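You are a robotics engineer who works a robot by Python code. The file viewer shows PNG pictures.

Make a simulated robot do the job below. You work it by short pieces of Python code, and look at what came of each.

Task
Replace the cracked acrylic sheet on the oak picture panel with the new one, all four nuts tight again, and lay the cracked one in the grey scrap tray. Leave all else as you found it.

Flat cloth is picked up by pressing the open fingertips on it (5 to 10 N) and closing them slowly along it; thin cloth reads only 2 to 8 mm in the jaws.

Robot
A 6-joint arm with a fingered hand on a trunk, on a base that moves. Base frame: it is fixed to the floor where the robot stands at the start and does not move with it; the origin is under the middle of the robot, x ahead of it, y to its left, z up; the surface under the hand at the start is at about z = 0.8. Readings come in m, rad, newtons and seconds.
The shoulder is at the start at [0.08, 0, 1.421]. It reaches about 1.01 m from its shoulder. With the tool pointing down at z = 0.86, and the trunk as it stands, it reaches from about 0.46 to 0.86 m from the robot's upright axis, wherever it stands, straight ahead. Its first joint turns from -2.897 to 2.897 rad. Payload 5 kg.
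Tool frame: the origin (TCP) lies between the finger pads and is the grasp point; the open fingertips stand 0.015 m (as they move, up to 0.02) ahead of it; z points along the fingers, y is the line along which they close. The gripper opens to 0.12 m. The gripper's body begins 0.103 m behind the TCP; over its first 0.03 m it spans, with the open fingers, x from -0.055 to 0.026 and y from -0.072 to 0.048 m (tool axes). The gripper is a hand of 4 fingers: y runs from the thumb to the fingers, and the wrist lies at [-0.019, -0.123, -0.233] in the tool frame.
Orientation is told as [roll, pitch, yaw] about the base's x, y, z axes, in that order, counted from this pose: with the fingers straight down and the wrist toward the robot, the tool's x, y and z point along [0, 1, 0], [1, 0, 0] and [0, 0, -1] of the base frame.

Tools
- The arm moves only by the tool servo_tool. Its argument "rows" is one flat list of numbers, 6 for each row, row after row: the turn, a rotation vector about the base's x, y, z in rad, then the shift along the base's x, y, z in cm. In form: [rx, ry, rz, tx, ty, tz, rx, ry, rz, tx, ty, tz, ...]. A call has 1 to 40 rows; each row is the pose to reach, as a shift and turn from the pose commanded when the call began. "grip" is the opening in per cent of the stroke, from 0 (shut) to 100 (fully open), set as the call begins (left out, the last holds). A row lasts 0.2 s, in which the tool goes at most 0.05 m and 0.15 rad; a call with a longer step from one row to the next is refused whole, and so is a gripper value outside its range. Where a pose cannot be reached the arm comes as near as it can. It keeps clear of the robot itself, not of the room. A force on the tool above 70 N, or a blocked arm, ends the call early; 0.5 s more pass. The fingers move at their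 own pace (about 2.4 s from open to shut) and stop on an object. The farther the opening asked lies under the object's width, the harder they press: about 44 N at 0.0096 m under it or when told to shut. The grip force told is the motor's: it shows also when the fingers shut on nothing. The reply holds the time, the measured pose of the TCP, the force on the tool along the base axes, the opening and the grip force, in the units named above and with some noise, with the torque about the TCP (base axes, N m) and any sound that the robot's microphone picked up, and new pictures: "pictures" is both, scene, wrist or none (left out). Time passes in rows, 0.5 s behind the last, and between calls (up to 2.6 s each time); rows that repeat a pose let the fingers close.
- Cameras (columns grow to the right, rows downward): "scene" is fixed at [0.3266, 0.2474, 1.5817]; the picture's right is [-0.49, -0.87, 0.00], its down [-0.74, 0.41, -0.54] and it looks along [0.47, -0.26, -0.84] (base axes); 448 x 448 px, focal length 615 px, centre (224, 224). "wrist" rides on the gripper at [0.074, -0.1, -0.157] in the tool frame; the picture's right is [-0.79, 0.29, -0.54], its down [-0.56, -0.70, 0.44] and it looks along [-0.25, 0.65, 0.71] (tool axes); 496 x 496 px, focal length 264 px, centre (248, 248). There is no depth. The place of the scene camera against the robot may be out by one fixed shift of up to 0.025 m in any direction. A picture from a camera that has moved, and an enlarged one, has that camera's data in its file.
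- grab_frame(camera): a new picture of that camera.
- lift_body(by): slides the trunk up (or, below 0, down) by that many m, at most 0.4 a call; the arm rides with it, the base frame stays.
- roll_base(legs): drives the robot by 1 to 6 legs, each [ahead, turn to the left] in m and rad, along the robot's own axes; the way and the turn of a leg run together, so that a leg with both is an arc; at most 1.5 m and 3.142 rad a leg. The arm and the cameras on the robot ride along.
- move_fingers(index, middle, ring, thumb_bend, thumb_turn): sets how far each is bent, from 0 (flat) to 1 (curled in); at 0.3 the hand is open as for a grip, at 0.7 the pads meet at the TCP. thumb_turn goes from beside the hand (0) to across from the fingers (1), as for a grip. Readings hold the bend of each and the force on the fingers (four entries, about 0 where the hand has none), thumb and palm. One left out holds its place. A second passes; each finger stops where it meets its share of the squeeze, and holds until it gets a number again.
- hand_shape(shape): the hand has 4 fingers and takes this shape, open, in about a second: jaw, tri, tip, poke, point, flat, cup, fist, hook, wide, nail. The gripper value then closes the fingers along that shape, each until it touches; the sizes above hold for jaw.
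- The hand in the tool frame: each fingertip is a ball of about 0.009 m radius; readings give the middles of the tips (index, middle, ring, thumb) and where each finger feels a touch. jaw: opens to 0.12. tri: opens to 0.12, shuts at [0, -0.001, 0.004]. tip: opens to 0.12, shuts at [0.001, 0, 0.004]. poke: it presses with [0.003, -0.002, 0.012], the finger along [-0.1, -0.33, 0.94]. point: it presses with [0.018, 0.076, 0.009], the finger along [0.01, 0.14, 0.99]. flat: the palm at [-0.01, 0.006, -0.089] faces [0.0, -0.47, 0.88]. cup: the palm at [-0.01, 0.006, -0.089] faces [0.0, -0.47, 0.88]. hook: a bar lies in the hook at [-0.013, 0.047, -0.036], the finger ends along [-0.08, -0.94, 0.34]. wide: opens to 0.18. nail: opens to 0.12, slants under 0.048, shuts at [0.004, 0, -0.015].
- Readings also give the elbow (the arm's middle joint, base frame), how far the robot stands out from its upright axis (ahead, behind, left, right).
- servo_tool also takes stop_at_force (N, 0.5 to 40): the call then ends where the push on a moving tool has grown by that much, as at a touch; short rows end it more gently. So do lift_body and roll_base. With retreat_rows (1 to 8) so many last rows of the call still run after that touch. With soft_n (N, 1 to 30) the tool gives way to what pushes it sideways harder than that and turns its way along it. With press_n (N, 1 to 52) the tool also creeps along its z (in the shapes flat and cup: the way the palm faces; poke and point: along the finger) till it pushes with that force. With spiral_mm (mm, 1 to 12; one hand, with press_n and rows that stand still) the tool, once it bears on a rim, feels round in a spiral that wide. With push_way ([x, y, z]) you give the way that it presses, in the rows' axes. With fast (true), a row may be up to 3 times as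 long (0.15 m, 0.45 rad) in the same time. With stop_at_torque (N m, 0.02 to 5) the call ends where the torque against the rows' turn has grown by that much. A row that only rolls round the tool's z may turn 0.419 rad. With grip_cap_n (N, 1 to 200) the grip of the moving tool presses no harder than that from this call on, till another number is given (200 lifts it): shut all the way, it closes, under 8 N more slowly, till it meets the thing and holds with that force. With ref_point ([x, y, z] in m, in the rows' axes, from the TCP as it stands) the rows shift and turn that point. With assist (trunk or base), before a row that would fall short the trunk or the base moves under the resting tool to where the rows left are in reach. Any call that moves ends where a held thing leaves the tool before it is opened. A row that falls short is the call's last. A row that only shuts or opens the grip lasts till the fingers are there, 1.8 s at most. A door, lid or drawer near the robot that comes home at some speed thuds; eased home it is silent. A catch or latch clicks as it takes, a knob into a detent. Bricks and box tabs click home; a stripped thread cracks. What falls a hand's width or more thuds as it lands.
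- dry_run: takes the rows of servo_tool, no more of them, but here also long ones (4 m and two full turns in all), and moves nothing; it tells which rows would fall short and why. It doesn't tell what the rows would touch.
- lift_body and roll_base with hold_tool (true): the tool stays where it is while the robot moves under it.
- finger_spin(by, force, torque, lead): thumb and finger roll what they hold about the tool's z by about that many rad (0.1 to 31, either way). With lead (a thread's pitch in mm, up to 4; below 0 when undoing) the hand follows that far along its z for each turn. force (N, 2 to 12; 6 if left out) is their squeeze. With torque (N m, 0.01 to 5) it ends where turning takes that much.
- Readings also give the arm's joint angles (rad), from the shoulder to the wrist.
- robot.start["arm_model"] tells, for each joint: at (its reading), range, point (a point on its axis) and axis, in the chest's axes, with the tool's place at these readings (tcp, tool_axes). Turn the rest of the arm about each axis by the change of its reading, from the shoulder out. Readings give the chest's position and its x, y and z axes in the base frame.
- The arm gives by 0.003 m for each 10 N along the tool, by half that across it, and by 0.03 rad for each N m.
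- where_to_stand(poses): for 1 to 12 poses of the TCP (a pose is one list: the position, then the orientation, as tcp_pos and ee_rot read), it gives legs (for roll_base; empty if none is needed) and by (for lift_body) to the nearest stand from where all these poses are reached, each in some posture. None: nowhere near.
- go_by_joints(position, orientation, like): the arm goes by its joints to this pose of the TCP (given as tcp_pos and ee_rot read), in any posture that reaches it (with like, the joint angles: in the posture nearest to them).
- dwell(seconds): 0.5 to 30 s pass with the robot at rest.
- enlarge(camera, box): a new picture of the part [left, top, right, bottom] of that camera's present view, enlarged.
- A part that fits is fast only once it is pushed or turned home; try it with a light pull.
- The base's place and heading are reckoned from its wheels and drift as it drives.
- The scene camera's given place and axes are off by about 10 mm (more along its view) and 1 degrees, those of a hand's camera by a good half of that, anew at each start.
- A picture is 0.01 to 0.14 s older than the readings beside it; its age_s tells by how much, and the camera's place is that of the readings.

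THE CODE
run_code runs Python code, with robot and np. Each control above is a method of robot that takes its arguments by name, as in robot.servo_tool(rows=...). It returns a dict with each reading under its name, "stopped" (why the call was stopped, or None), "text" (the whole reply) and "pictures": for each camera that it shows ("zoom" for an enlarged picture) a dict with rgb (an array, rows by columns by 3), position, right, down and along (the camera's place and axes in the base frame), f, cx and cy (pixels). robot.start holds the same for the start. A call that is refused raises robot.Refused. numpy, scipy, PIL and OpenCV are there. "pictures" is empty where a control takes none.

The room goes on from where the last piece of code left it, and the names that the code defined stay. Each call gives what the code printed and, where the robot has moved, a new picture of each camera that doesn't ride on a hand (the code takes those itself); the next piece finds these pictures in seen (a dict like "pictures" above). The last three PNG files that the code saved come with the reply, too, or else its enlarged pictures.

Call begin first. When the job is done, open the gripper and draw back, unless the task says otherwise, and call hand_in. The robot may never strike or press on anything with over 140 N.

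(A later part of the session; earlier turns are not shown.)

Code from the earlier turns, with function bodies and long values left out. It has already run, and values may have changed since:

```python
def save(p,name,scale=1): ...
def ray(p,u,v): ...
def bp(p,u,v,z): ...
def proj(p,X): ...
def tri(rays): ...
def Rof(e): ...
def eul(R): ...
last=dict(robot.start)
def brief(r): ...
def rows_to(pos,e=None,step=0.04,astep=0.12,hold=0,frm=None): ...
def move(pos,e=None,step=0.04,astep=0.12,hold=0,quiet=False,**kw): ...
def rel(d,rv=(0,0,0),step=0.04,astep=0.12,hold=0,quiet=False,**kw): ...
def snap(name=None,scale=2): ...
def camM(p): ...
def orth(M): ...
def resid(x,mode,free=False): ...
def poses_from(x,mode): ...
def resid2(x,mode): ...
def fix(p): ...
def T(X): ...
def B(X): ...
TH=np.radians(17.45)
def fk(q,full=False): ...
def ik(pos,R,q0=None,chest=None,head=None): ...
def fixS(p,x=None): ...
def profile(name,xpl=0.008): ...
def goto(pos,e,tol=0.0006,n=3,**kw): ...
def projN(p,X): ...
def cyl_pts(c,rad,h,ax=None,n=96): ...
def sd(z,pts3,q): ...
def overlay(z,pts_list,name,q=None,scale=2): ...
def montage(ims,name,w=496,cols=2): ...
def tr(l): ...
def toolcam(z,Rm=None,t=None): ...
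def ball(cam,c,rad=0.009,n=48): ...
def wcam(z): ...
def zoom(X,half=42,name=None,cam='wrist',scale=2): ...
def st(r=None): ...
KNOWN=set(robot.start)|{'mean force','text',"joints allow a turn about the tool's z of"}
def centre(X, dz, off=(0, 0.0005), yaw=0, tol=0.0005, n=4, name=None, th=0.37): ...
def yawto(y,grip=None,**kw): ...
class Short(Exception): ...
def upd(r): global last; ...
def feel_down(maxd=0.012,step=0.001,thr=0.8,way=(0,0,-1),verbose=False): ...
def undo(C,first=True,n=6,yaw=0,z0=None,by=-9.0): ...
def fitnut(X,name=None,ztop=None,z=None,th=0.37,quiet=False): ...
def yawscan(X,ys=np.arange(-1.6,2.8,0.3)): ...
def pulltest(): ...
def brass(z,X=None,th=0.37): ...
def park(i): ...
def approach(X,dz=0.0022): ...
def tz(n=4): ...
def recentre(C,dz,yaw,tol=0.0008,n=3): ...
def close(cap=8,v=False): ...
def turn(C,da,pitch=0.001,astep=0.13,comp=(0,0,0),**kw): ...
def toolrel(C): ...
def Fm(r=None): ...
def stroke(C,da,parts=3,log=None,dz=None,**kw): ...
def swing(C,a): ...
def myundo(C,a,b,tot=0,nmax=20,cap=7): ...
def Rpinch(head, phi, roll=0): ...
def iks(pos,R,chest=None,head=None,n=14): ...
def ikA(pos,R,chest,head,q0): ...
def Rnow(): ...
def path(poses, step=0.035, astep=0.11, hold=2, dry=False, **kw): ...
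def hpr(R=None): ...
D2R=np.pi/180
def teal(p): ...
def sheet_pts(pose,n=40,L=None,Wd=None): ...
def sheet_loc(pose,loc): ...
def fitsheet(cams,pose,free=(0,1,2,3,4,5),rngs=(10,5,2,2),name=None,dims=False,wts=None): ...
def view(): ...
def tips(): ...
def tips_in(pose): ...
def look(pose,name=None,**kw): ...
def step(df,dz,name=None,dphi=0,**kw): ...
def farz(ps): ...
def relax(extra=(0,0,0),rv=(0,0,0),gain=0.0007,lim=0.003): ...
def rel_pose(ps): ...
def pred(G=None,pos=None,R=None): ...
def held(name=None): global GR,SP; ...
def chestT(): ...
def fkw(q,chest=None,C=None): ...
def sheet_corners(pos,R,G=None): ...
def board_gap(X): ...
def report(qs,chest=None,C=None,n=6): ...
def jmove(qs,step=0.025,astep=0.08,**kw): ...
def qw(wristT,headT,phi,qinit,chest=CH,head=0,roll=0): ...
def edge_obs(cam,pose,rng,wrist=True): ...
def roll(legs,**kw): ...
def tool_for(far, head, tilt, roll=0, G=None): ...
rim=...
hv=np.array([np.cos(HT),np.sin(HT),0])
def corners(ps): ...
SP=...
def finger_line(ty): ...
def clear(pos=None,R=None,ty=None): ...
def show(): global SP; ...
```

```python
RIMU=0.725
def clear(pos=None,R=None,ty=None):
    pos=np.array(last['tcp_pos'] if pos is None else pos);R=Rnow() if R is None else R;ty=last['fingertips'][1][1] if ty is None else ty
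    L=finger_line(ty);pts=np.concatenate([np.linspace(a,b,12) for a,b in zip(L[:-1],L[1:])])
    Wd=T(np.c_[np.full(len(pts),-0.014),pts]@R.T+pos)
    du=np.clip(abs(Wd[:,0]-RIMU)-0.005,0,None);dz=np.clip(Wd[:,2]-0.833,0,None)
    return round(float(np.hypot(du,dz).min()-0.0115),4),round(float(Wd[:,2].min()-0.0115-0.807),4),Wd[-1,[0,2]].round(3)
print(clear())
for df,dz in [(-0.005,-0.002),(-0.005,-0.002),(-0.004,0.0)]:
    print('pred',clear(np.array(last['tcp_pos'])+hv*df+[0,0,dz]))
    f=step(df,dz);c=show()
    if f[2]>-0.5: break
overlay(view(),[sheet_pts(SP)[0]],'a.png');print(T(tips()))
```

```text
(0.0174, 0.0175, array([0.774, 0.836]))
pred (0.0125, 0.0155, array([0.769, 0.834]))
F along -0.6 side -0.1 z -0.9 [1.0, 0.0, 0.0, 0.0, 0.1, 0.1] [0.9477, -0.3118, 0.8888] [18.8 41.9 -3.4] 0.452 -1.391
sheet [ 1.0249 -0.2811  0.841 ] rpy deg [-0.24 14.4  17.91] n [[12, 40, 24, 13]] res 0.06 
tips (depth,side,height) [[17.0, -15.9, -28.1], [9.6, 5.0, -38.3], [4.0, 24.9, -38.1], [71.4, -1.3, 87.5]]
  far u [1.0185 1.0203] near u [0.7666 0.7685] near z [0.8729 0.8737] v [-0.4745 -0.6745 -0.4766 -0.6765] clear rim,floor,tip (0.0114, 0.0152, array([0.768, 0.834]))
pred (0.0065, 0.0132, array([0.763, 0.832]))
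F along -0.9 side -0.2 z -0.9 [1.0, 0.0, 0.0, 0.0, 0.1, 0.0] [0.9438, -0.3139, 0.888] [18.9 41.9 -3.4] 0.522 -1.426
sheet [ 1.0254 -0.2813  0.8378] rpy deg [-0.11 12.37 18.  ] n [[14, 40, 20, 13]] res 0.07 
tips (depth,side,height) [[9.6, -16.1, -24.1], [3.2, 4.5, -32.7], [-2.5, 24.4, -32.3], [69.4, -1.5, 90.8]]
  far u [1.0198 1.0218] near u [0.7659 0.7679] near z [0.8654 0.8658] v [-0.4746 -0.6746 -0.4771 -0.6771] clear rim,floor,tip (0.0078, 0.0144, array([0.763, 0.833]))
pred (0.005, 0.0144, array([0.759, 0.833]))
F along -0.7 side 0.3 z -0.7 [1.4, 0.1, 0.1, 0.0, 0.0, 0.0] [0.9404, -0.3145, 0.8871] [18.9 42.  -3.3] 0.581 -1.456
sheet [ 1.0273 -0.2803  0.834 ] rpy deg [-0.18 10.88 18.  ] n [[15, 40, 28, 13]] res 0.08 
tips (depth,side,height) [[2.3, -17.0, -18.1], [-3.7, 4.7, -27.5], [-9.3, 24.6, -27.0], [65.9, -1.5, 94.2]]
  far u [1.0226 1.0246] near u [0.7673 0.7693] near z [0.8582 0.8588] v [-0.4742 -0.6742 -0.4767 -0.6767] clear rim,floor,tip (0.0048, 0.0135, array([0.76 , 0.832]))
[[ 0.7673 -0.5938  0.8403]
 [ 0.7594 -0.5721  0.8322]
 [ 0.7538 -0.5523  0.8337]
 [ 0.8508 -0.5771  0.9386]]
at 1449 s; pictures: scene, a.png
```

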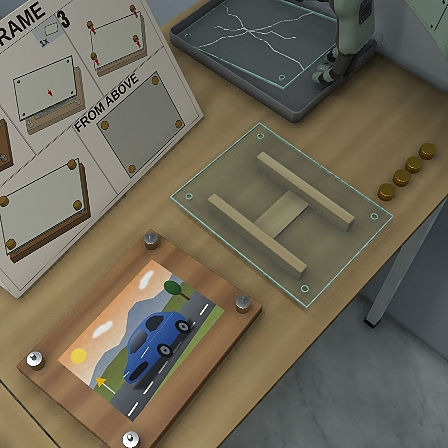

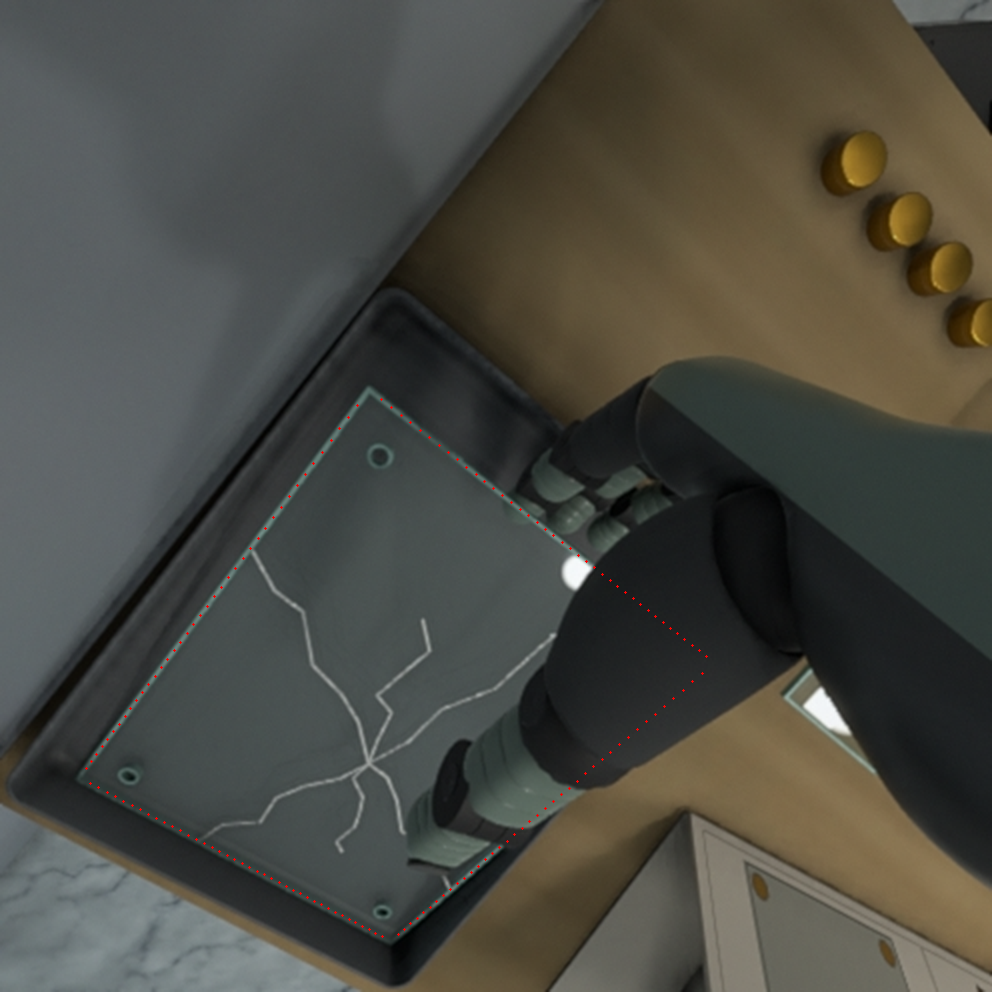

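```python
for df,dz in [(-0.001,-0.004),(-0.002,-0.003),(-0.002,-0.002),(-0.002,0),(-0.002,0),(-0.002,0),(-0.002,0.0),(-0.002,0.0)]:
    f=step(df,dz);SP=fitsheet([view()],SP,rngs=(14,10,5,2,2));c=corners(SP);print('  far u',c[:2,0],'near u',c[2:,0],'near z',c[2:,2],clear(),[k for k in last if k not in KNOWN])
    if c[2:,2].max()<0.816 or np.linalg.norm(f)>3.5: break
overlay(view(),[sheet_pts(SP)[0]],'a.png');print(T(tips()));print(last['text'])
```

```text
F along -0.1 side -0.2 z -0.4 [1.3, 0.9, 0.1, 0.0, 0.0, 0.1] [0.94, -0.3143, 0.8832] [18.9 42.  -3.3] 0.581 -1.452
sheet [ 1.0282 -0.2798  0.8314] rpy deg [ 0.   10.12 18.  ] n [[15, 40, 15, 13]] res 0.08 
  far u [1.024  1.0259] near u [0.768  0.7699] near z [0.8543 0.8543] (0.0016, 0.0095, array([0.759, 0.828])) ['touch', 'stops so far']
F along 2.0 side 0.1 z 3.5 [2.0, 5.7, 0.1, 0.0, 0.1, 0.0] [0.9389, -0.315, 0.8817] [19.  42.2 -3.2] 0.576 -1.45
sheet [ 1.0276 -0.2798  0.8297] rpy deg [ 0.34  9.57 18.11] n [[16, 40, 8, 14]] res 0.07 
  far u [1.0235 1.0256] near u [0.7672 0.7693] near z [0.8519 0.8507] (0.0002, 0.0086, array([0.758, 0.827])) ['touch', 'stops so far']
[[ 0.7689 -0.593   0.8356]
 [ 0.7584 -0.5732  0.8271]
 [ 0.7521 -0.5523  0.8285]
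 [ 0.8494 -0.5772  0.933 ]]
t: 1451.2
tcp_pos: [0.9389, -0.315, 0.8817]
ee_rot: [0.062, 0.833, -2.726]
ft_force: [1.4, 0.4, 3.1]
mean force: [1.9, 0.5, 3.54]
wrist_torque: [0.01, 0.12, -0.08]
width: 0.1176
grip_force: 0.1
shape: jaw
bend: [0.37, 0.31, 0.3, 0.3, 0.97]
finger forces: [2.0, 5.7, 0.1, 0.0, 0.1, 0.0]
fingertips: [[0.0069, 0.0565, 0.0068], [-0.0139, 0.0684, 0.0051], [-0.0351, 0.07, -0.0001], [0.0004, -0.0705, 0.0013]]
touch: [[0.0081, 0.0494, -0.0009], [-0.015, 0.0867, -0.0169], -, -]
joint angles: [-0.325, 1.061, 0.0, 0.576, 0.051, -1.45, 2.653]
elbow: [0.5055, -0.2796, 1.1458]
joints allow a turn about the tool's z of: [0.175, -2.094]
trunk travel left (down, up): [-0.588, 0.252]
robot x, y, heading: [0.0576, -0.2042, -0.437]
stands out: [0.89, 0.296, 0.338, 0.338]
chest position: [0.0615, -0.2042, 1.3105]
chest axes: [[0.9051, -0.4252, 0.0002], [0.4252, 0.9051, -0.0001], [-0.0001, 0.0002, 1.0]]
stops so far: 2
at 1451 s; pictures: scene, a.png
```

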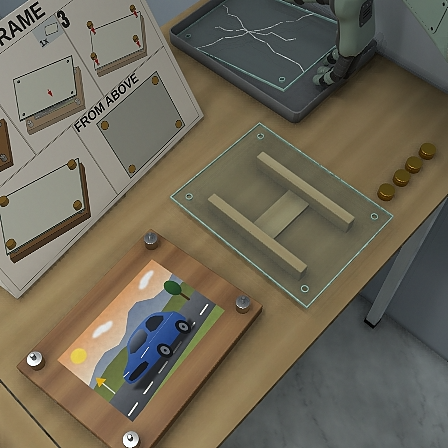

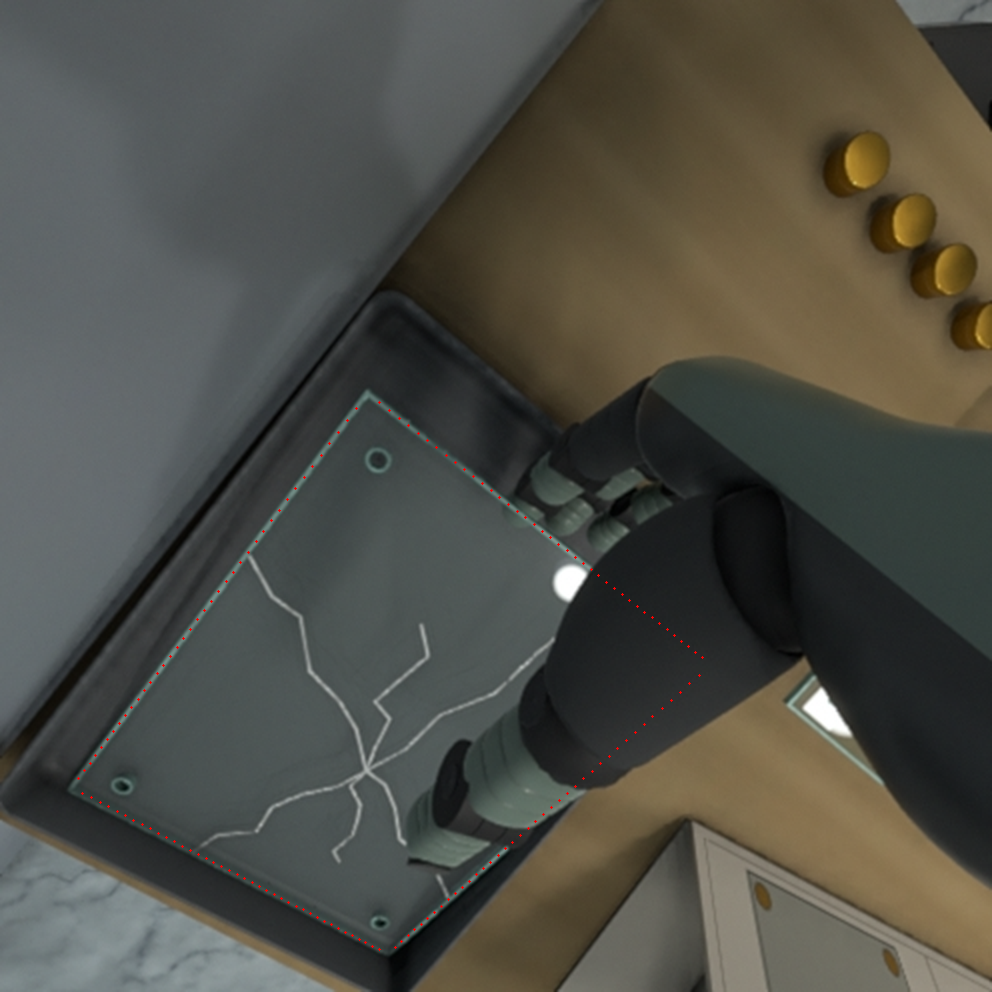

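```python
step(0.0,0.0025)
for b in (0.345,0.32,0.30,0.27):
    r=upd(robot.move_fingers(index=b));upd(robot.dwell(seconds=0.6))
    SP=fitsheet([view()],SP,rngs=(20,14,10,5,2,2));c=corners(SP);print(b,last['bend'],last['finger forces'],Fm(),'  far u',c[:2,0],'near u',c[2:,0],'near z',c[2:,2],T(tips())[0],[(k,r[k]) for k in r if k not in KNOWN])
    if c[2:,2].max()<0.816 or last['finger forces'][0]<0.4: break
overlay(view(),[sheet_pts(SP)[0]],'a.png')
```

```text
F along 1.5 side -0.2 z 1.7 [1.5, 4.1, 0.0, 0.0, 0.0, 0.0] [0.9375, -0.3157, 0.8848] [19.  42.  -3.2] 0.599 -1.463
sheet [ 1.0245 -0.2812  0.8326] rpy deg [-0.18  9.96 18.14] n [[16, 40, 30, 13]] res 0.07 
0.345 [0.35, 0.3, 0.3, 0.3, 0.97] [1.1, 2.4, 0.1, 0.1, 0.1, 0.0] [0.66 0.6  1.06]   far u [1.0198 1.0223] near u [0.7637 0.7663] near z [0.8548 0.8554] [ 0.7648 -0.5948  0.837 ] [('touch', [[0.0092, 0.0516, -0.001], [-0.0155, 0.0865, -0.0164], None, None]), ('stops so far', 2)]
sheet [ 1.0247 -0.2812  0.8328] rpy deg [-0.2  10.03 18.13] n [[15, 40, 32, 13]] res 0.08 
0.32 [0.36, 0.3, 0.3, 0.3, 0.97] [1.3, 2.1, 0.0, 0.0, 0.1, 0.1] [ 0.16 -0.04  0.64]   far u [1.02   1.0224] near u [0.7639 0.7664] near z [0.8551 0.8558] [ 0.765  -0.5939  0.8364] [('touch', [[0.0086, 0.0509, -0.0007], [-0.0143, 0.0873, -0.0165], None, None]), ('stops so far', 2)]
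sheet [ 1.0242 -0.2805  0.8329] rpy deg [-0.19 10.03 17.94] n [[14, 40, 14, 13]] res 0.06 
0.3 [0.36, 0.3, 0.3, 0.3, 0.97] [1.4, 1.9, 0.0, 0.1, 0.0, 0.0] [-0.01  0.28  0.43]   far u [1.02   1.0219] near u [0.764  0.7659] near z [0.8552 0.8559] [ 0.7646 -0.5916  0.8378] [('touch', [[0.0075, 0.0514, -0.0015], [-0.0157, 0.0862, -0.0166], None, None]), ('stops so far', 2)]
sheet [ 1.0245 -0.2799  0.8257] rpy deg [-0.05  6.74 18.32] n [[14, 40, 16, 14]] res 0.08 
0.27 [0.29, 0.3, 0.3, 0.3, 0.97] [0.5, 3.9, 0.1, 0.0, 0.0, 0.0] [ 0.61 -0.32  1.29]   far u [1.0209 1.024 ] near u [0.7628 0.7658] near z [0.8409 0.841 ] [ 0.7547 -0.5935  0.8314] [('touch', [[0.0066, 0.0528, 0.0001], [-0.0144, 0.0871, -0.017], None, None]), ('stops so far', 2)]
at 1459 s; pictures: scene, a.png
```

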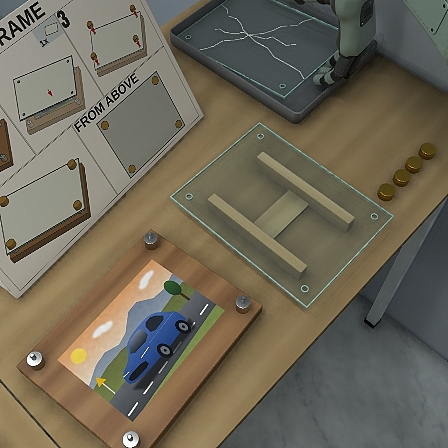

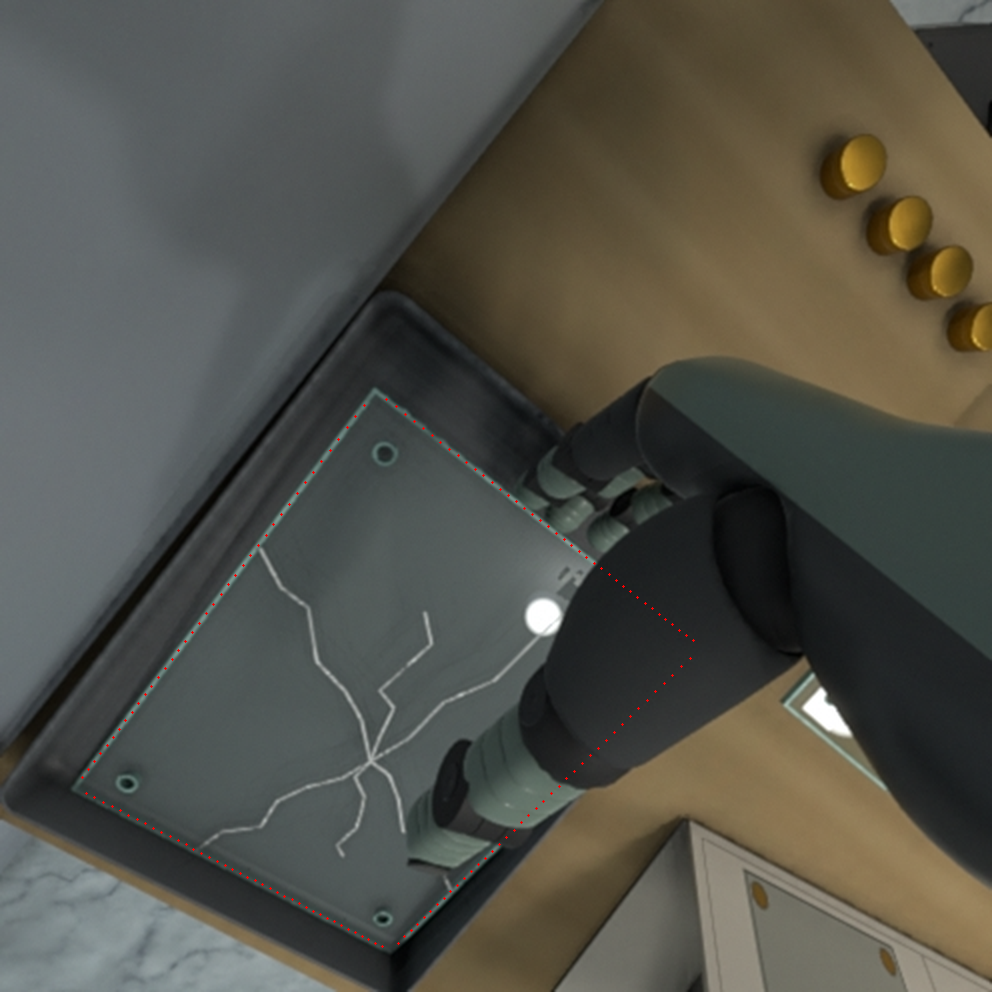

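```python
for df,dz,dp in [(0,0.002,2),(-0.002,0.002,2),(-0.003,0.002,0),(-0.003,0.002,0),(-0.003,0.002,0),(-0.003,0.003,0)]:
    f=step(df,dz,dphi=dp);r=last
    SP=fitsheet([view()],SP,rngs=(20,14,10,5,2,2));c=corners(SP);print('  far u',c[:2,0],'near u',c[2:,0],'near z',c[2:,2],T(tips())[:2,[0,2]].tolist(),[(k,r[k]) for k in r if k not in KNOWN])
    if c[2:,2].max()<0.816 or np.linalg.norm(f)>5: break
overlay(view(),[sheet_pts(SP)[0]],'a.png')
```

```text
F along 0.2 side -0.1 z 0.7 [0.1, 1.1, 0.0, 0.0, 0.1, 0.0] [0.9361, -0.3162, 0.8854] [18.6 44.  -3.7] 0.518 -1.454
sheet [ 1.0229 -0.2808  0.8108] rpy deg [-0.22  0.79 18.1 ] n [[6, 39, 20, 12]] res 0.06 
  far u [1.0204 1.0227] near u [0.7604 0.7627] near z [0.8123 0.813 ] [[0.7512891722221567, 0.8329412373160927], [0.7510127564515165, 0.8303514205150735]] [('touch', [None, [-0.0149, 0.0882, -0.012], None, None]), ('stops so far', 2)]
at 1461 s; pictures: scene, a.png
```

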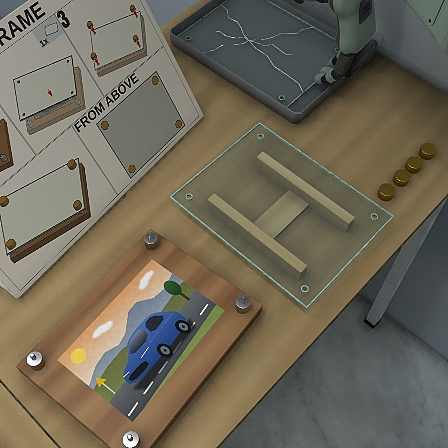

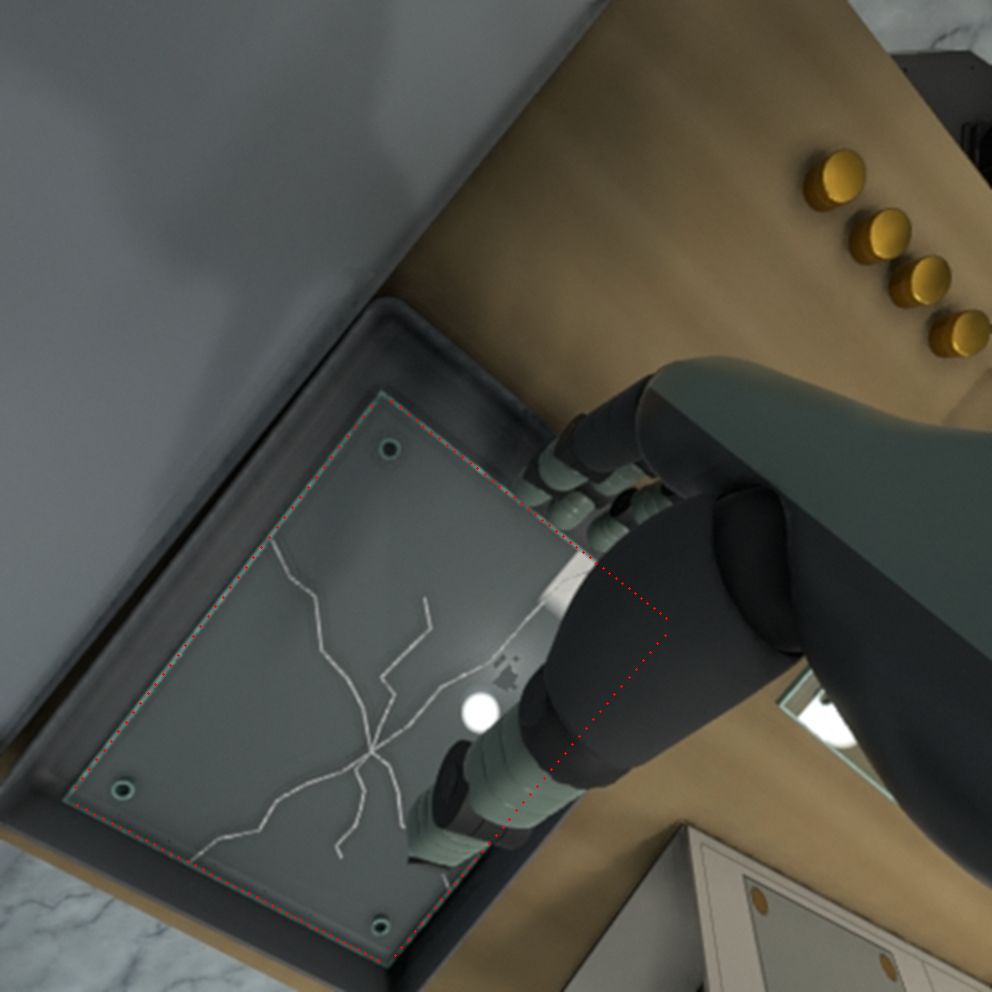

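```python
for i in range(5):
    f=step(-0.004,0.0)
    SP=fitsheet([view()],SP,rngs=(8,5,2,2));c=corners(SP);print('  far u',c[:2,0],'v',c[:,1])
    if np.linalg.norm(f)>7 or c[:2,0].mean()<1.008: break
step(0.004,0.004);rel([0,0,0.05],step=0.01,hold=2,quiet=True);st()
rel(-hv*0.05+[0,0.03,0.05],hold=3,quiet=True)
SP=fitsheet([view()],SP,rngs=(8,5,2,2));print(corners(SP))
overlay(view(),[rim],'a.png')
```

```text
F along 1.4 side -0.2 z 2.1 [0.0, 2.6, 0.1, 0.0, 0.1, 0.0] [0.9341, -0.3168, 0.8867] [18.6 44.  -3.6] 0.562 -1.48
sheet [ 1.0239 -0.2811  0.8117] rpy deg [-0.31  0.72 18.08] n [[4, 40, 15, 14]] res 0.06 
  far u [1.0213 1.0235] v [-0.4738 -0.6738 -0.4767 -0.6767]
F along 0.6 side 0.2 z 3.4 [0.0, 3.3, 0.1, 0.1, 0.0, 0.0] [0.9292, -0.3187, 0.8858] [18.8 44.2 -3.5] 0.611 -1.508
sheet [ 1.0232 -0.2813  0.8109] rpy deg [-0.24  0.95 18.22] n [[5, 40, 33, 16]] res 0.05 
  far u [1.0204 1.0231] v [-0.4735 -0.6734 -0.4769 -0.6769]
F along 2.2 side -0.3 z 3.3 [0.0, 3.4, 0.0, 0.0, 0.0, 0.0] [0.926, -0.3177, 0.8861] [18.8 43.9 -3.5] 0.665 -1.532
sheet [ 1.0237 -0.2797  0.8103] rpy deg [-0.04  0.26 18.29] n [[8, 40, 30, 16]] res 0.07 
  far u [1.0212 1.0242] v [-0.4719 -0.6719 -0.4757 -0.6757]
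F along 1.8 side -0.3 z 3.3 [0.0, 2.6, 1.0, 0.0, 0.0, 0.0] [0.9217, -0.3189, 0.8863] [18.8 44.1 -3.4] 0.703 -1.553
sheet [ 1.022  -0.28    0.8105] rpy deg [-0.08  0.64 18.24] n [[5, 39, 19, 15]] res 0.05 
  far u [1.0196 1.0224] v [-0.4718 -0.6718 -0.4754 -0.6754]
F along 2.4 side 0.3 z 3.4 [0.0, 2.4, 1.2, 0.0, 0.0, 0.1] [0.9191, -0.3209, 0.8845] [18.6 44.1 -3.5] 0.744 -1.574
sheet [ 1.0199 -0.2825  0.8082] rpy deg [-0.07  0.27 18.15] n [[10, 40, 29, 16]] res 0.08 
  far u [1.017  1.0195] v [-0.4737 -0.6737 -0.4769 -0.6769]
F along 0.0 side 0.1 z -0.1 [0.1, 0.1, 0.0, 0.0, 0.1, 0.0] [0.923, -0.3196, 0.8891] [18.7 43.9 -3.5] 0.719 -1.566
t 1470.7 tcp [0.9226, -0.3196, 0.9392] [0.064, 0.802, -2.727] F [0.16, 0.25, 0.48] T [0.01, 0.0, -0.01] w 0.1219 g 0.2 ff [0.0, 0.1, 0.0, 0.1, 0.0, 0.0] tips [0.0077, 0.0671, 0.0043] [0.0004, -0.0705, 0.0013] stopped None
    stops so far : 2
sheet [ 1.0203 -0.2817  0.808 ] rpy deg [ 0.01 -0.17 18.18] n [[0, 38, 11, 27]] res 0.06 
[[ 1.0176 -0.4731  0.8084]
 [ 1.0202 -0.6731  0.8083]
 [ 0.7576 -0.4764  0.8076]
 [ 0.7602 -0.6764  0.8076]]
at 1472 s; pictures: scene, a.png
```

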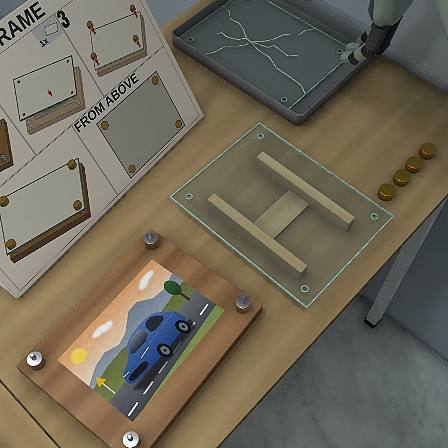

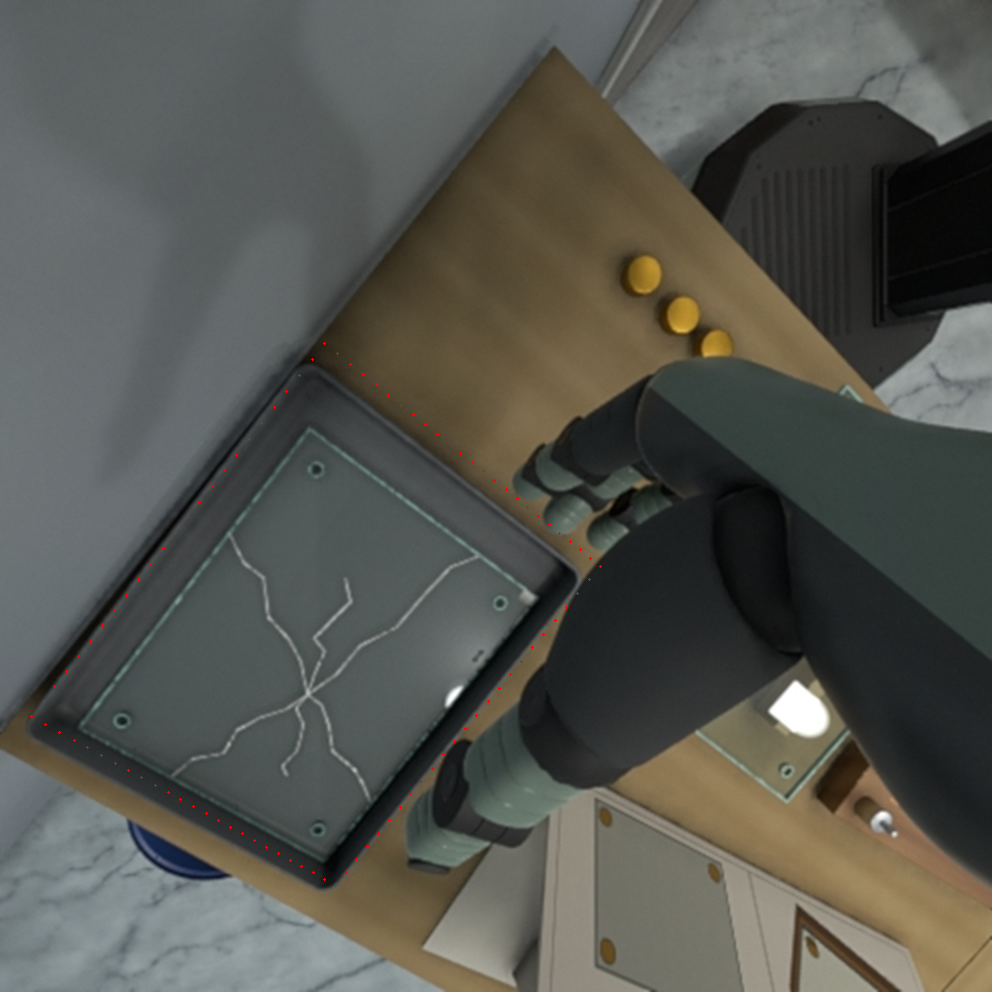

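```python
upd(robot.hand_shape(shape='jaw'))
upd(robot.lift_body(by=0.08))
path([(B([0.67,-0.46,1.0]),Rpinch(TH,32*D2R))],grip=16)
upd(robot.lift_body(by=1.47-last['chest position'][2],hold_tool=True))
roll([[-0.22,0]])
upd(robot.dwell(seconds=0.6))
p=view()
NP=np.r_[B([0.632,-0.308,0.831]),0,0,TH]
NP=fitsheet([p],NP,rngs=(16,10,5,2,2),name='a.png');print(corners(NP));print(last['text'])
for tgt,phi in [([0.52,-0.31,0.835],38),([0.45,-0.31,0.835],38),([0.48,-0.31,0.835],22),([0.49,-0.31,0.87],5),([0.49,-0.31,0.90],-3)]:
    print(tgt,phi,ik(B(tgt),Rpinch(TH,phi*D2R))[0],robot.dry_run(rows=rows_to(B(tgt),eul(Rpinch(TH,phi*D2R))))['text'][:150].split('\n')[0])
```

```text
tcp [0.777, -0.2362, 1.0007] head/phi/roll [17.5 32.1 -0. ] q [-0.4, 0.482, 0.0, 1.765, 0.127, -1.899, 2.857] F [-0.18  0.07 -0.07] None
base [-0.1422, -0.1121, -0.435] q [-0.4, 0.396, 0.0, 1.646, 0.122, -1.696, 2.831] tcpT [ 0.5095 -0.31    0.9999] [17.7 32.1 -0.1] F [-0.8, 0.3, 0.0] None
sheet [ 0.6959 -0.1061  0.8319] rpy deg [-0.2  -0.16 16.94] n [[4, 40, 40, 22]] res 0.03 
[[ 0.763  -0.2111  0.832 ]
 [ 0.7612 -0.4111  0.8327]
 [ 0.503  -0.2088  0.8312]
 [ 0.5012 -0.4088  0.8319]]
t: 1481.0
tcp_pos: [0.58, -0.1441, 0.9996]
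ee_rot: [0.002, 1.011, -2.833]
ft_force: [0.8, 0.3, -0.4]
mean force: [0.0, -0.12, -0.02]
wrist_torque: [-0.02, 0.0, -0.02]
width: 0.0176
grip_force: 0.0
shape: jaw
bend: [0.63, 0.64, 0.64, 0.64, 1.0]
finger forces: [0.0, 0.0, 0.0, 0.1, 0.1, 0.0]
fingertips: [[0.0087, 0.0175, 0.0058], [-0.0136, 0.0195, 0.0057], [-0.0362, 0.0193, 0.0003], [0.0002, -0.0204, 0.0043]]
joint angles: [-0.4, 0.396, 0.0, 1.646, 0.122, -1.696, 2.831]
elbow: [0.1289, -0.1522, 1.1076]
trunk travel left (down, up): [-0.748, 0.092]
robot x, y, heading: [-0.1421, -0.1122, -0.435]
stands out: [0.69, 0.296, 0.338, 0.338]
chest position: [-0.1376, -0.1114, 1.4679]
chest axes: [[0.9056, -0.4241, 0.0002], [0.4241, 0.9056, 0.0], [-0.0002, 0.0001, 1.0]]
stops so far: 2
[0.52, -0.31, 0.835] 38 [-0.4228  0.432   0.      1.137   0.0841 -1.3211  2.8112] every row is in reach
[0.45, -0.31, 0.835] 38 [-0.3769  0.2481  0.      1.4137  0.0938 -1.4176  2.773 ] every row is in reach
[0.48, -0.31, 0.835] 22 [-0.3514  0.1768  0.      1.3964  0.2249 -1.0772  2.6938] every row is in reach
[0.49, -0.31, 0.87] 5 [-0.3131  0.0866  0.      1.4417  0.4504 -0.7908  2.5163] every row is in reach
[0.49, -0.31, 0.9] -3 [-0.2944  0.0467  0.      1.4829  0.5973 -0.6929  2.3967] every row is in reach
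at 1481 s; pictures: scene, a.png
```

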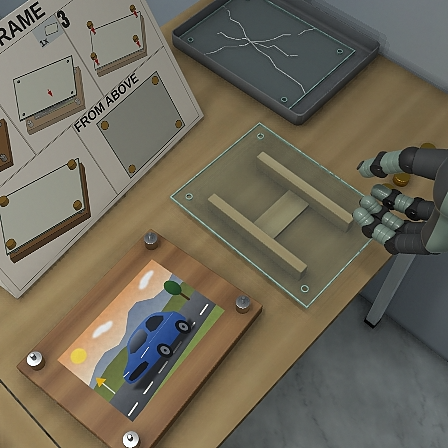

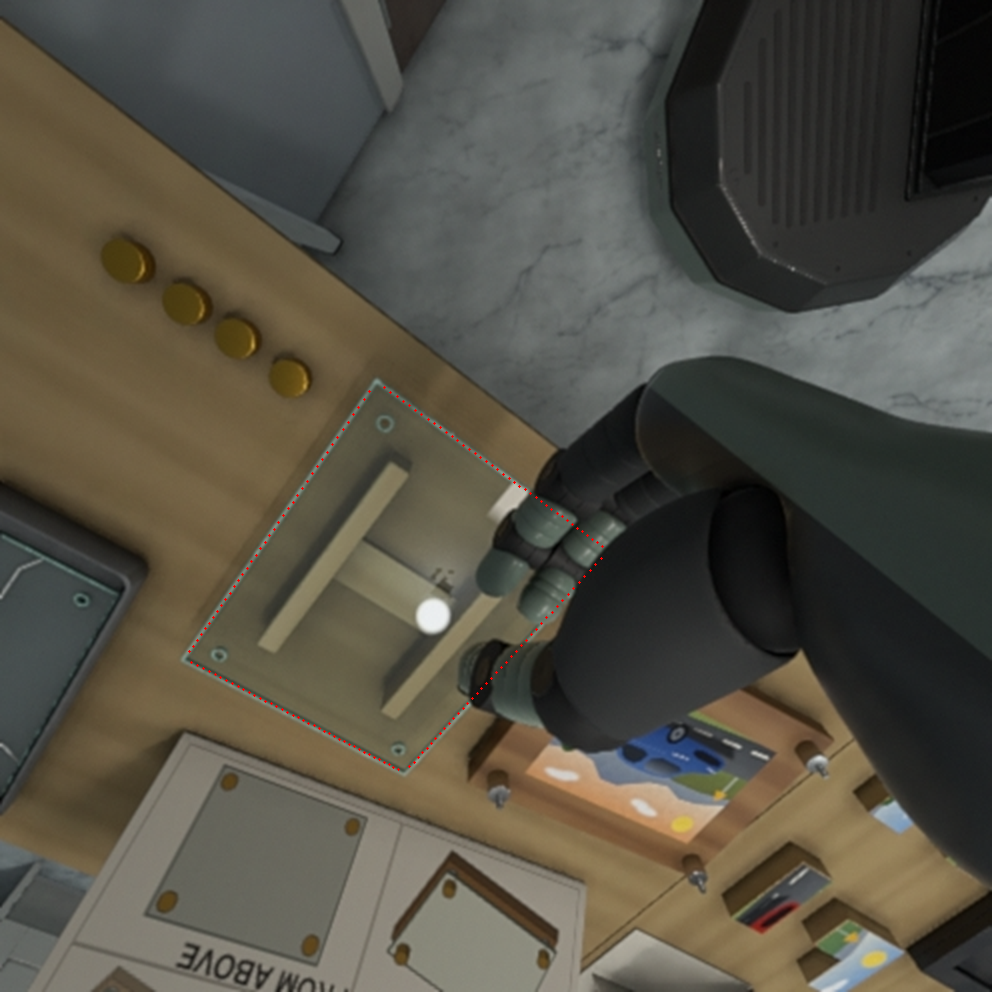

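```python
HN=NP[5];hv=np.array([np.cos(HN),np.sin(HN),0]);xv=Rpinch(HN,0)[:,0]
print('table edge',[T(bp(p,u/2,v/2,0.801))[:2] for u,v in [(0,18),(555,445)]],'bars',[T(bp(p,u/2,v/2,0.830))[:2] for u,v in [(392,462),(411,473),(258,643),(275,654),(382,708),(396,718)]])
REST0=[bp(p,u/2,v/2,0.830) for u,v in [(392,462),(411,473),(258,643),(275,654),(382,708),(396,718)]]
def tipgoal(ps,depth,height,R,side=-0.007):
    # TCP so that the mean of the index and middle tips sits at depth/height in the sheet frame
    ft=np.array(last['fingertips']);m=(ft[0]+ft[1])/2
    X=sheet_loc(ps,[-0.13+depth,0,height])[0]-R@np.array([0,m[1],m[2]])
    return X+R[:,0]*(-side-0.002)
Rg=Rpinch(HN,38*D2R,-3*D2R)
X=tipgoal(NP,-0.018,0.03,Rg);path([(X,Rg)],step=0.025)
SP=look(NP)
X=tipgoal(SP,-0.016,-0.004,Rg);path([(X,Rg)],step=0.008,hold=3);SP=look(SP)
for i in range(4):
    h=tips_in(SP)[:3,2].max();dz=max(-0.004,(-12.3-h)/1000)
    if dz>-0.0008: break
    f=step(0,dz);SP=look(SP)
    if np.linalg.norm(f)>1.5: break
for i in range(7):
    f=step(0.004,0);SP=look(SP)
    if np.linalg.norm(f)>1.5 or tips_in(SP)[:2,0].mean()>11: break
print(corners(SP));overlay(view(),[sheet_pts(SP)[0]],'a.png')
```

```text
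table edge [array([ 0.467 , -0.6758]), array([ 0.4701, -0.2823])] bars [array([ 0.541, -0.371]), array([ 0.5399, -0.3565]), array([ 0.7187, -0.3729]), array([ 0.7201, -0.3579]), array([ 0.7172, -0.2641]), array([ 0.7193, -0.2494])]
tcp [0.5601, -0.1471, 0.88] head/phi/roll [17.1 37.8 -3. ] q [-0.419, 0.337, 0.0, 1.412, 0.052, -1.487, 2.787] F [ 0.03 -0.09 -0.55] None
sheet [ 0.6941 -0.1054  0.8329] rpy deg [-0.2   0.03 16.97] n [[30, 40, 32, 17]] res 0.04 
tips (depth,side,height) [[-16.2, -10.5, 30.0], [-18.2, 11.6, 27.6], [-23.2, 34.2, 30.2], [5.5, -0.1, 60.5]]
tcp [0.5641, -0.1511, 0.8466] head/phi/roll [17.3 38.6 -2.9] q [-0.412, 0.354, 0.0, 1.292, 0.052, -1.396, 2.777] F [ 0.38 -0.12 -0.35] None
sheet [ 0.6938 -0.1041  0.8327] rpy deg [-0.2   0.23 17.2 ] n [[26, 34, 5, 19]] res 0.03 
tips (depth,side,height) [[-13.8, -16.2, -3.6], [-15.9, 6.0, -6.0], [-20.8, 28.6, -3.3], [8.2, -5.8, 26.7]]
F along 0.3 side -0.4 z 0.0 [0.0, 0.1, 0.0, 0.0, 0.1, 0.0] [0.5645, -0.1526, 0.8432] [17.3 38.6 -2.9] 1.281 -1.384
sheet [ 0.6946 -0.1048  0.8332] rpy deg [-0.16  0.21 17.2 ] n [[25, 33, 2, 20]] res 0.04 
tips (depth,side,height) [[-14.4, -16.7, -7.5], [-16.5, 5.4, -9.9], [-21.4, 28.0, -7.2], [7.6, -6.3, 22.8]]
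F along -0.2 side -0.3 z 0.3 [0.0, 0.0, 0.0, 0.0, 0.1, 0.0] [0.5636, -0.1532, 0.839] [17.3 38.6 -2.9] 1.267 -1.372
sheet [ 0.6934 -0.1056  0.8331] rpy deg [-0.16  0.38 17.18] n [[24, 32, 0, 20]] res 0.03 
tips (depth,side,height) [[-14.1, -16.7, -12.0], [-16.1, 5.5, -14.4], [-21.0, 28.0, -11.7], [7.9, -6.3, 18.3]]
F along 0.2 side -0.3 z -0.1 [0.0, 0.1, 0.0, 0.1, 0.0, 0.0] [0.5675, -0.1516, 0.8384] [17.3 38.6 -2.9] 1.251 -1.367
sheet [ 0.6934 -0.1047  0.8325] rpy deg [-0.28  0.28 17.18] n [[24, 32, 1, 19]] res 0.05 
tips (depth,side,height) [[-10.1, -17.1, -11.8], [-12.2, 5.0, -14.1], [-17.1, 27.6, -11.4], [11.8, -6.8, 18.5]]
F along 0.1 side -0.2 z 0.2 [0.0, 0.0, 0.0, 0.0, 0.0, 0.0] [0.5709, -0.1516, 0.8385] [17.3 38.6 -2.9] 1.234 -1.36
sheet [ 0.6933 -0.1058  0.833 ] rpy deg [-0.26  0.27 17.18] n [[25, 33, 3, 17]] res 0.05 
tips (depth,side,height) [[-6.5, -17.2, -12.2], [-8.6, 5.0, -14.5], [-13.5, 27.6, -11.8], [15.5, -6.8, 18.2]]
F along -0.4 side 0.3 z -0.7 [0.4, 0.1, 0.0, 0.0, 0.0, 0.1] [0.5758, -0.1488, 0.8392] [17.3 38.6 -2.9] 1.216 -1.354
sheet [ 0.6943 -0.105   0.8335] rpy deg [-0.23  0.27 17.18] n [[26, 33, 4, 15]] res 0.04 
tips (depth,side,height) [[-3.4, -16.1, -12.4], [-4.3, 5.8, -14.2], [-9.1, 28.4, -11.5], [19.8, -6.0, 18.4]]
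F along -0.5 side -0.1 z -0.8 [1.1, 0.1, 0.0, 0.0, 0.1, 0.1] [0.5789, -0.1486, 0.8382] [17.2 38.5 -2.8] 1.203 -1.349
sheet [ 0.6975 -0.1043  0.8328] rpy deg [-0.01  0.05 17.38] n [[26, 34, 4, 15]] res 0.04 
tips (depth,side,height) [[-3.2, -16.0, -12.7], [-4.4, 5.8, -14.0], [-9.2, 28.4, -11.3], [19.6, -6.1, 18.6]]
F along -0.4 side 0.1 z -0.7 [0.8, 0.1, 0.0, 0.0, 0.0, 0.1] [0.5832, -0.1481, 0.8388] [17.2 38.5 -2.9] 1.183 -1.342
sheet [ 0.701  -0.1037  0.833 ] rpy deg [-0.26  0.49 17.51] n [[26, 34, 6, 14]] res 0.04 
tips (depth,side,height) [[-3.3, -16.3, -12.5], [-3.6, 5.9, -14.7], [-8.4, 28.4, -12.0], [20.2, -6.2, 18.1]]
F along -0.4 side -0.1 z -1.1 [1.0, 0.0, 0.0, 0.0, 0.0, 0.0] [0.5861, -0.1458, 0.8396] [17.3 38.5 -2.9] 1.171 -1.339
sheet [ 0.7043 -0.1014  0.8342] rpy deg [-0.34  0.56 17.39] n [[26, 34, 4, 15]] res 0.05 
tips (depth,side,height) [[-2.7, -16.1, -12.6], [-4.0, 5.7, -15.2], [-8.8, 28.2, -12.5], [19.8, -6.4, 17.6]]
F along -0.2 side 0.1 z -1.2 [1.0, 0.0, 0.0, 0.0, 0.0, 0.0] [0.5908, -0.1451, 0.8391] [17.2 38.6 -2.9] 1.148 -1.33
sheet [ 0.7088 -0.1002  0.8333] rpy deg [-0.35  0.46 17.78] n [[26, 34, 5, 14]] res 0.04 
tips (depth,side,height) [[-2.7, -15.8, -12.0], [-3.9, 6.0, -14.6], [-8.5, 28.6, -11.9], [19.9, -6.2, 18.1]]
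[[ 0.7755 -0.2074  0.8317]
 [ 0.7767 -0.4074  0.8329]
 [ 0.5155 -0.2089  0.8338]
 [ 0.5167 -0.4089  0.835 ]]
at 1495 s; pictures: scene, a.png
```

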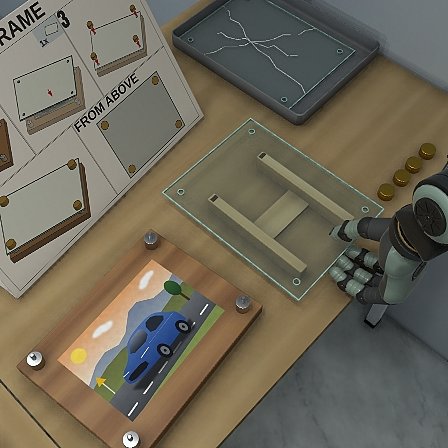

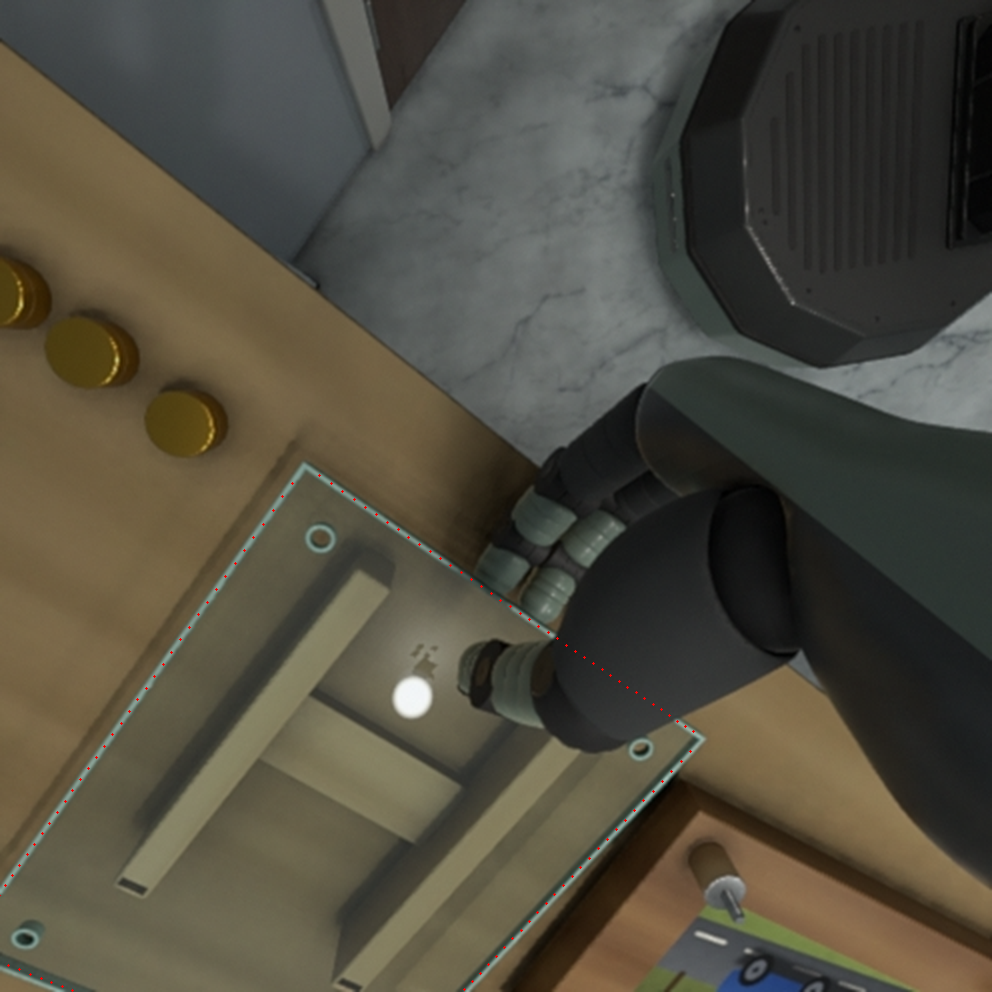

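```python
step(-0.004,-0.0015);f=step(0,-0.002);SP=look(SP);c0=corners(SP)
for i in range(7):
    f=step(0.0035,0);SP=look(SP);c=corners(SP)
    if np.linalg.norm(f)>1.5 or tips_in(SP)[:2,0].mean()>11 or c[2:,0].mean()-c0[2:,0].mean()>0.003: break
print(corners(SP));st();overlay(view(),[sheet_pts(SP)[0]],'a.png')
```

```text
F along -0.3 side 0.1 z 0.0 [0.1, 0.0, 0.1, 0.0, 0.0, 0.0] [0.5866, -0.1466, 0.8369] [17.2 38.6 -2.9] 1.161 -1.332
F along 0.1 side -0.3 z -0.6 [0.0, 0.0, 0.0, 0.0, 0.0, 0.0] [0.5867, -0.1466, 0.8357] [17.2 38.6 -2.9] 1.154 -1.325
sheet [ 0.7086 -0.0999  0.8331] rpy deg [-0.2   0.48 17.59] n [[24, 33, 0, 18]] res 0.03 
tips (depth,side,height) [[-8.2, -16.0, -14.4], [-8.2, 5.0, -17.9], [-12.9, 27.6, -15.2], [15.6, -7.0, 14.9]]
F along 0.0 side -0.1 z -0.2 [0.0, 0.1, 0.1, 0.0, 0.0, 0.1] [0.5909, -0.1448, 0.8356] [17.2 38.6 -2.9] 1.138 -1.318
sheet [ 0.7096 -0.0989  0.8337] rpy deg [-0.37  0.42 17.59] n [[24, 33, 1, 16]] res 0.06 
tips (depth,side,height) [[-4.9, -16.1, -15.0], [-4.9, 4.9, -18.4], [-9.6, 27.4, -15.6], [18.9, -7.3, 14.3]]
F along -0.1 side -0.0 z -0.1 [0.0, 0.0, 0.1, 0.1, 0.0, 0.0] [0.5936, -0.1452, 0.834] [17.2 38.6 -2.9] 1.121 -1.311
sheet [ 0.7086 -0.0995  0.832 ] rpy deg [-0.4   0.45 17.59] n [[25, 34, 2, 14]] res 0.04 
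tips (depth,side,height) [[-1.3, -17.1, -14.9], [-1.3, 3.9, -18.3], [-6.0, 26.5, -15.6], [22.5, -8.2, 14.4]]
F along -0.1 side -0.3 z 0.1 [0.1, 0.0, 0.1, 0.0, 0.0, 0.0] [0.5967, -0.1433, 0.8356] [17.2 38.6 -2.9] 1.107 -1.307
sheet [ 0.7089 -0.0995  0.8334] rpy deg [-0.35  0.37 17.6 ] n [[26, 34, 5, 14]] res 0.05 
tips (depth,side,height) [[1.6, -16.4, -15.6], [1.8, 5.0, -17.9], [-2.8, 27.6, -15.2], [25.7, -7.1, 14.7]]
F along 0.0 side 0.2 z -0.3 [0.0, 0.1, 0.0, 0.0, 0.0, 0.0] [0.6002, -0.1418, 0.8353] [17.2 38.6 -2.9] 1.087 -1.299
sheet [ 0.7088 -0.0997  0.8331] rpy deg [-0.37  0.41 17.61] n [[26, 35, 6, 13]] res 0.04 
tips (depth,side,height) [[5.6, -15.8, -15.6], [5.8, 5.5, -18.0], [1.1, 28.1, -15.2], [29.7, -6.6, 14.7]]
F along -0.0 side -0.1 z 0.2 [0.0, 0.0, 0.1, 0.1, 0.1, 0.1] [0.6029, -0.1413, 0.8355] [17.2 38.6 -2.9] 1.07 -1.293
sheet [ 0.7083 -0.0994  0.833 ] rpy deg [-0.33  0.36 17.61] n [[27, 36, 7, 12]] res 0.04 
tips (depth,side,height) [[8.7, -16.7, -15.2], [9.0, 4.7, -17.5], [4.3, 27.3, -14.8], [32.9, -7.4, 15.1]]
F along -0.0 side 0.3 z -0.1 [0.0, 0.0, 0.0, 0.0, 0.0, 0.1] [0.6074, -0.1403, 0.8355] [17.2 38.6 -2.9] 1.054 -1.286
sheet [ 0.7097 -0.0993  0.8334] rpy deg [-0.35  0.41 17.6 ] n [[27, 36, 9, 12]] res 0.04 
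tips (depth,side,height) [[12.0, -16.8, -15.7], [12.2, 4.6, -18.1], [7.5, 27.2, -15.3], [36.1, -7.5, 14.6]]
[[ 0.777  -0.2072  0.8319]
 [ 0.7775 -0.4072  0.8331]
 [ 0.517  -0.2079  0.8337]
 [ 0.5175 -0.4079  0.835 ]]
t 1503.2 tcp [0.6074, -0.1403, 0.8355] [0.064, 0.896, -2.759] F [0.07, -0.27, -0.11] T [0.01, 0.02, 0.02] w 0.0188 g 0.1 ff [0.0, 0.0, 0.0, 0.0, 0.0, 0.1] tips [0.0078, 0.0187, 0.0041] [0.0002, -0.0204, 0.0043] stopped None
    stops so far : 2
at 1503 s; pictures: scene, a.png
```

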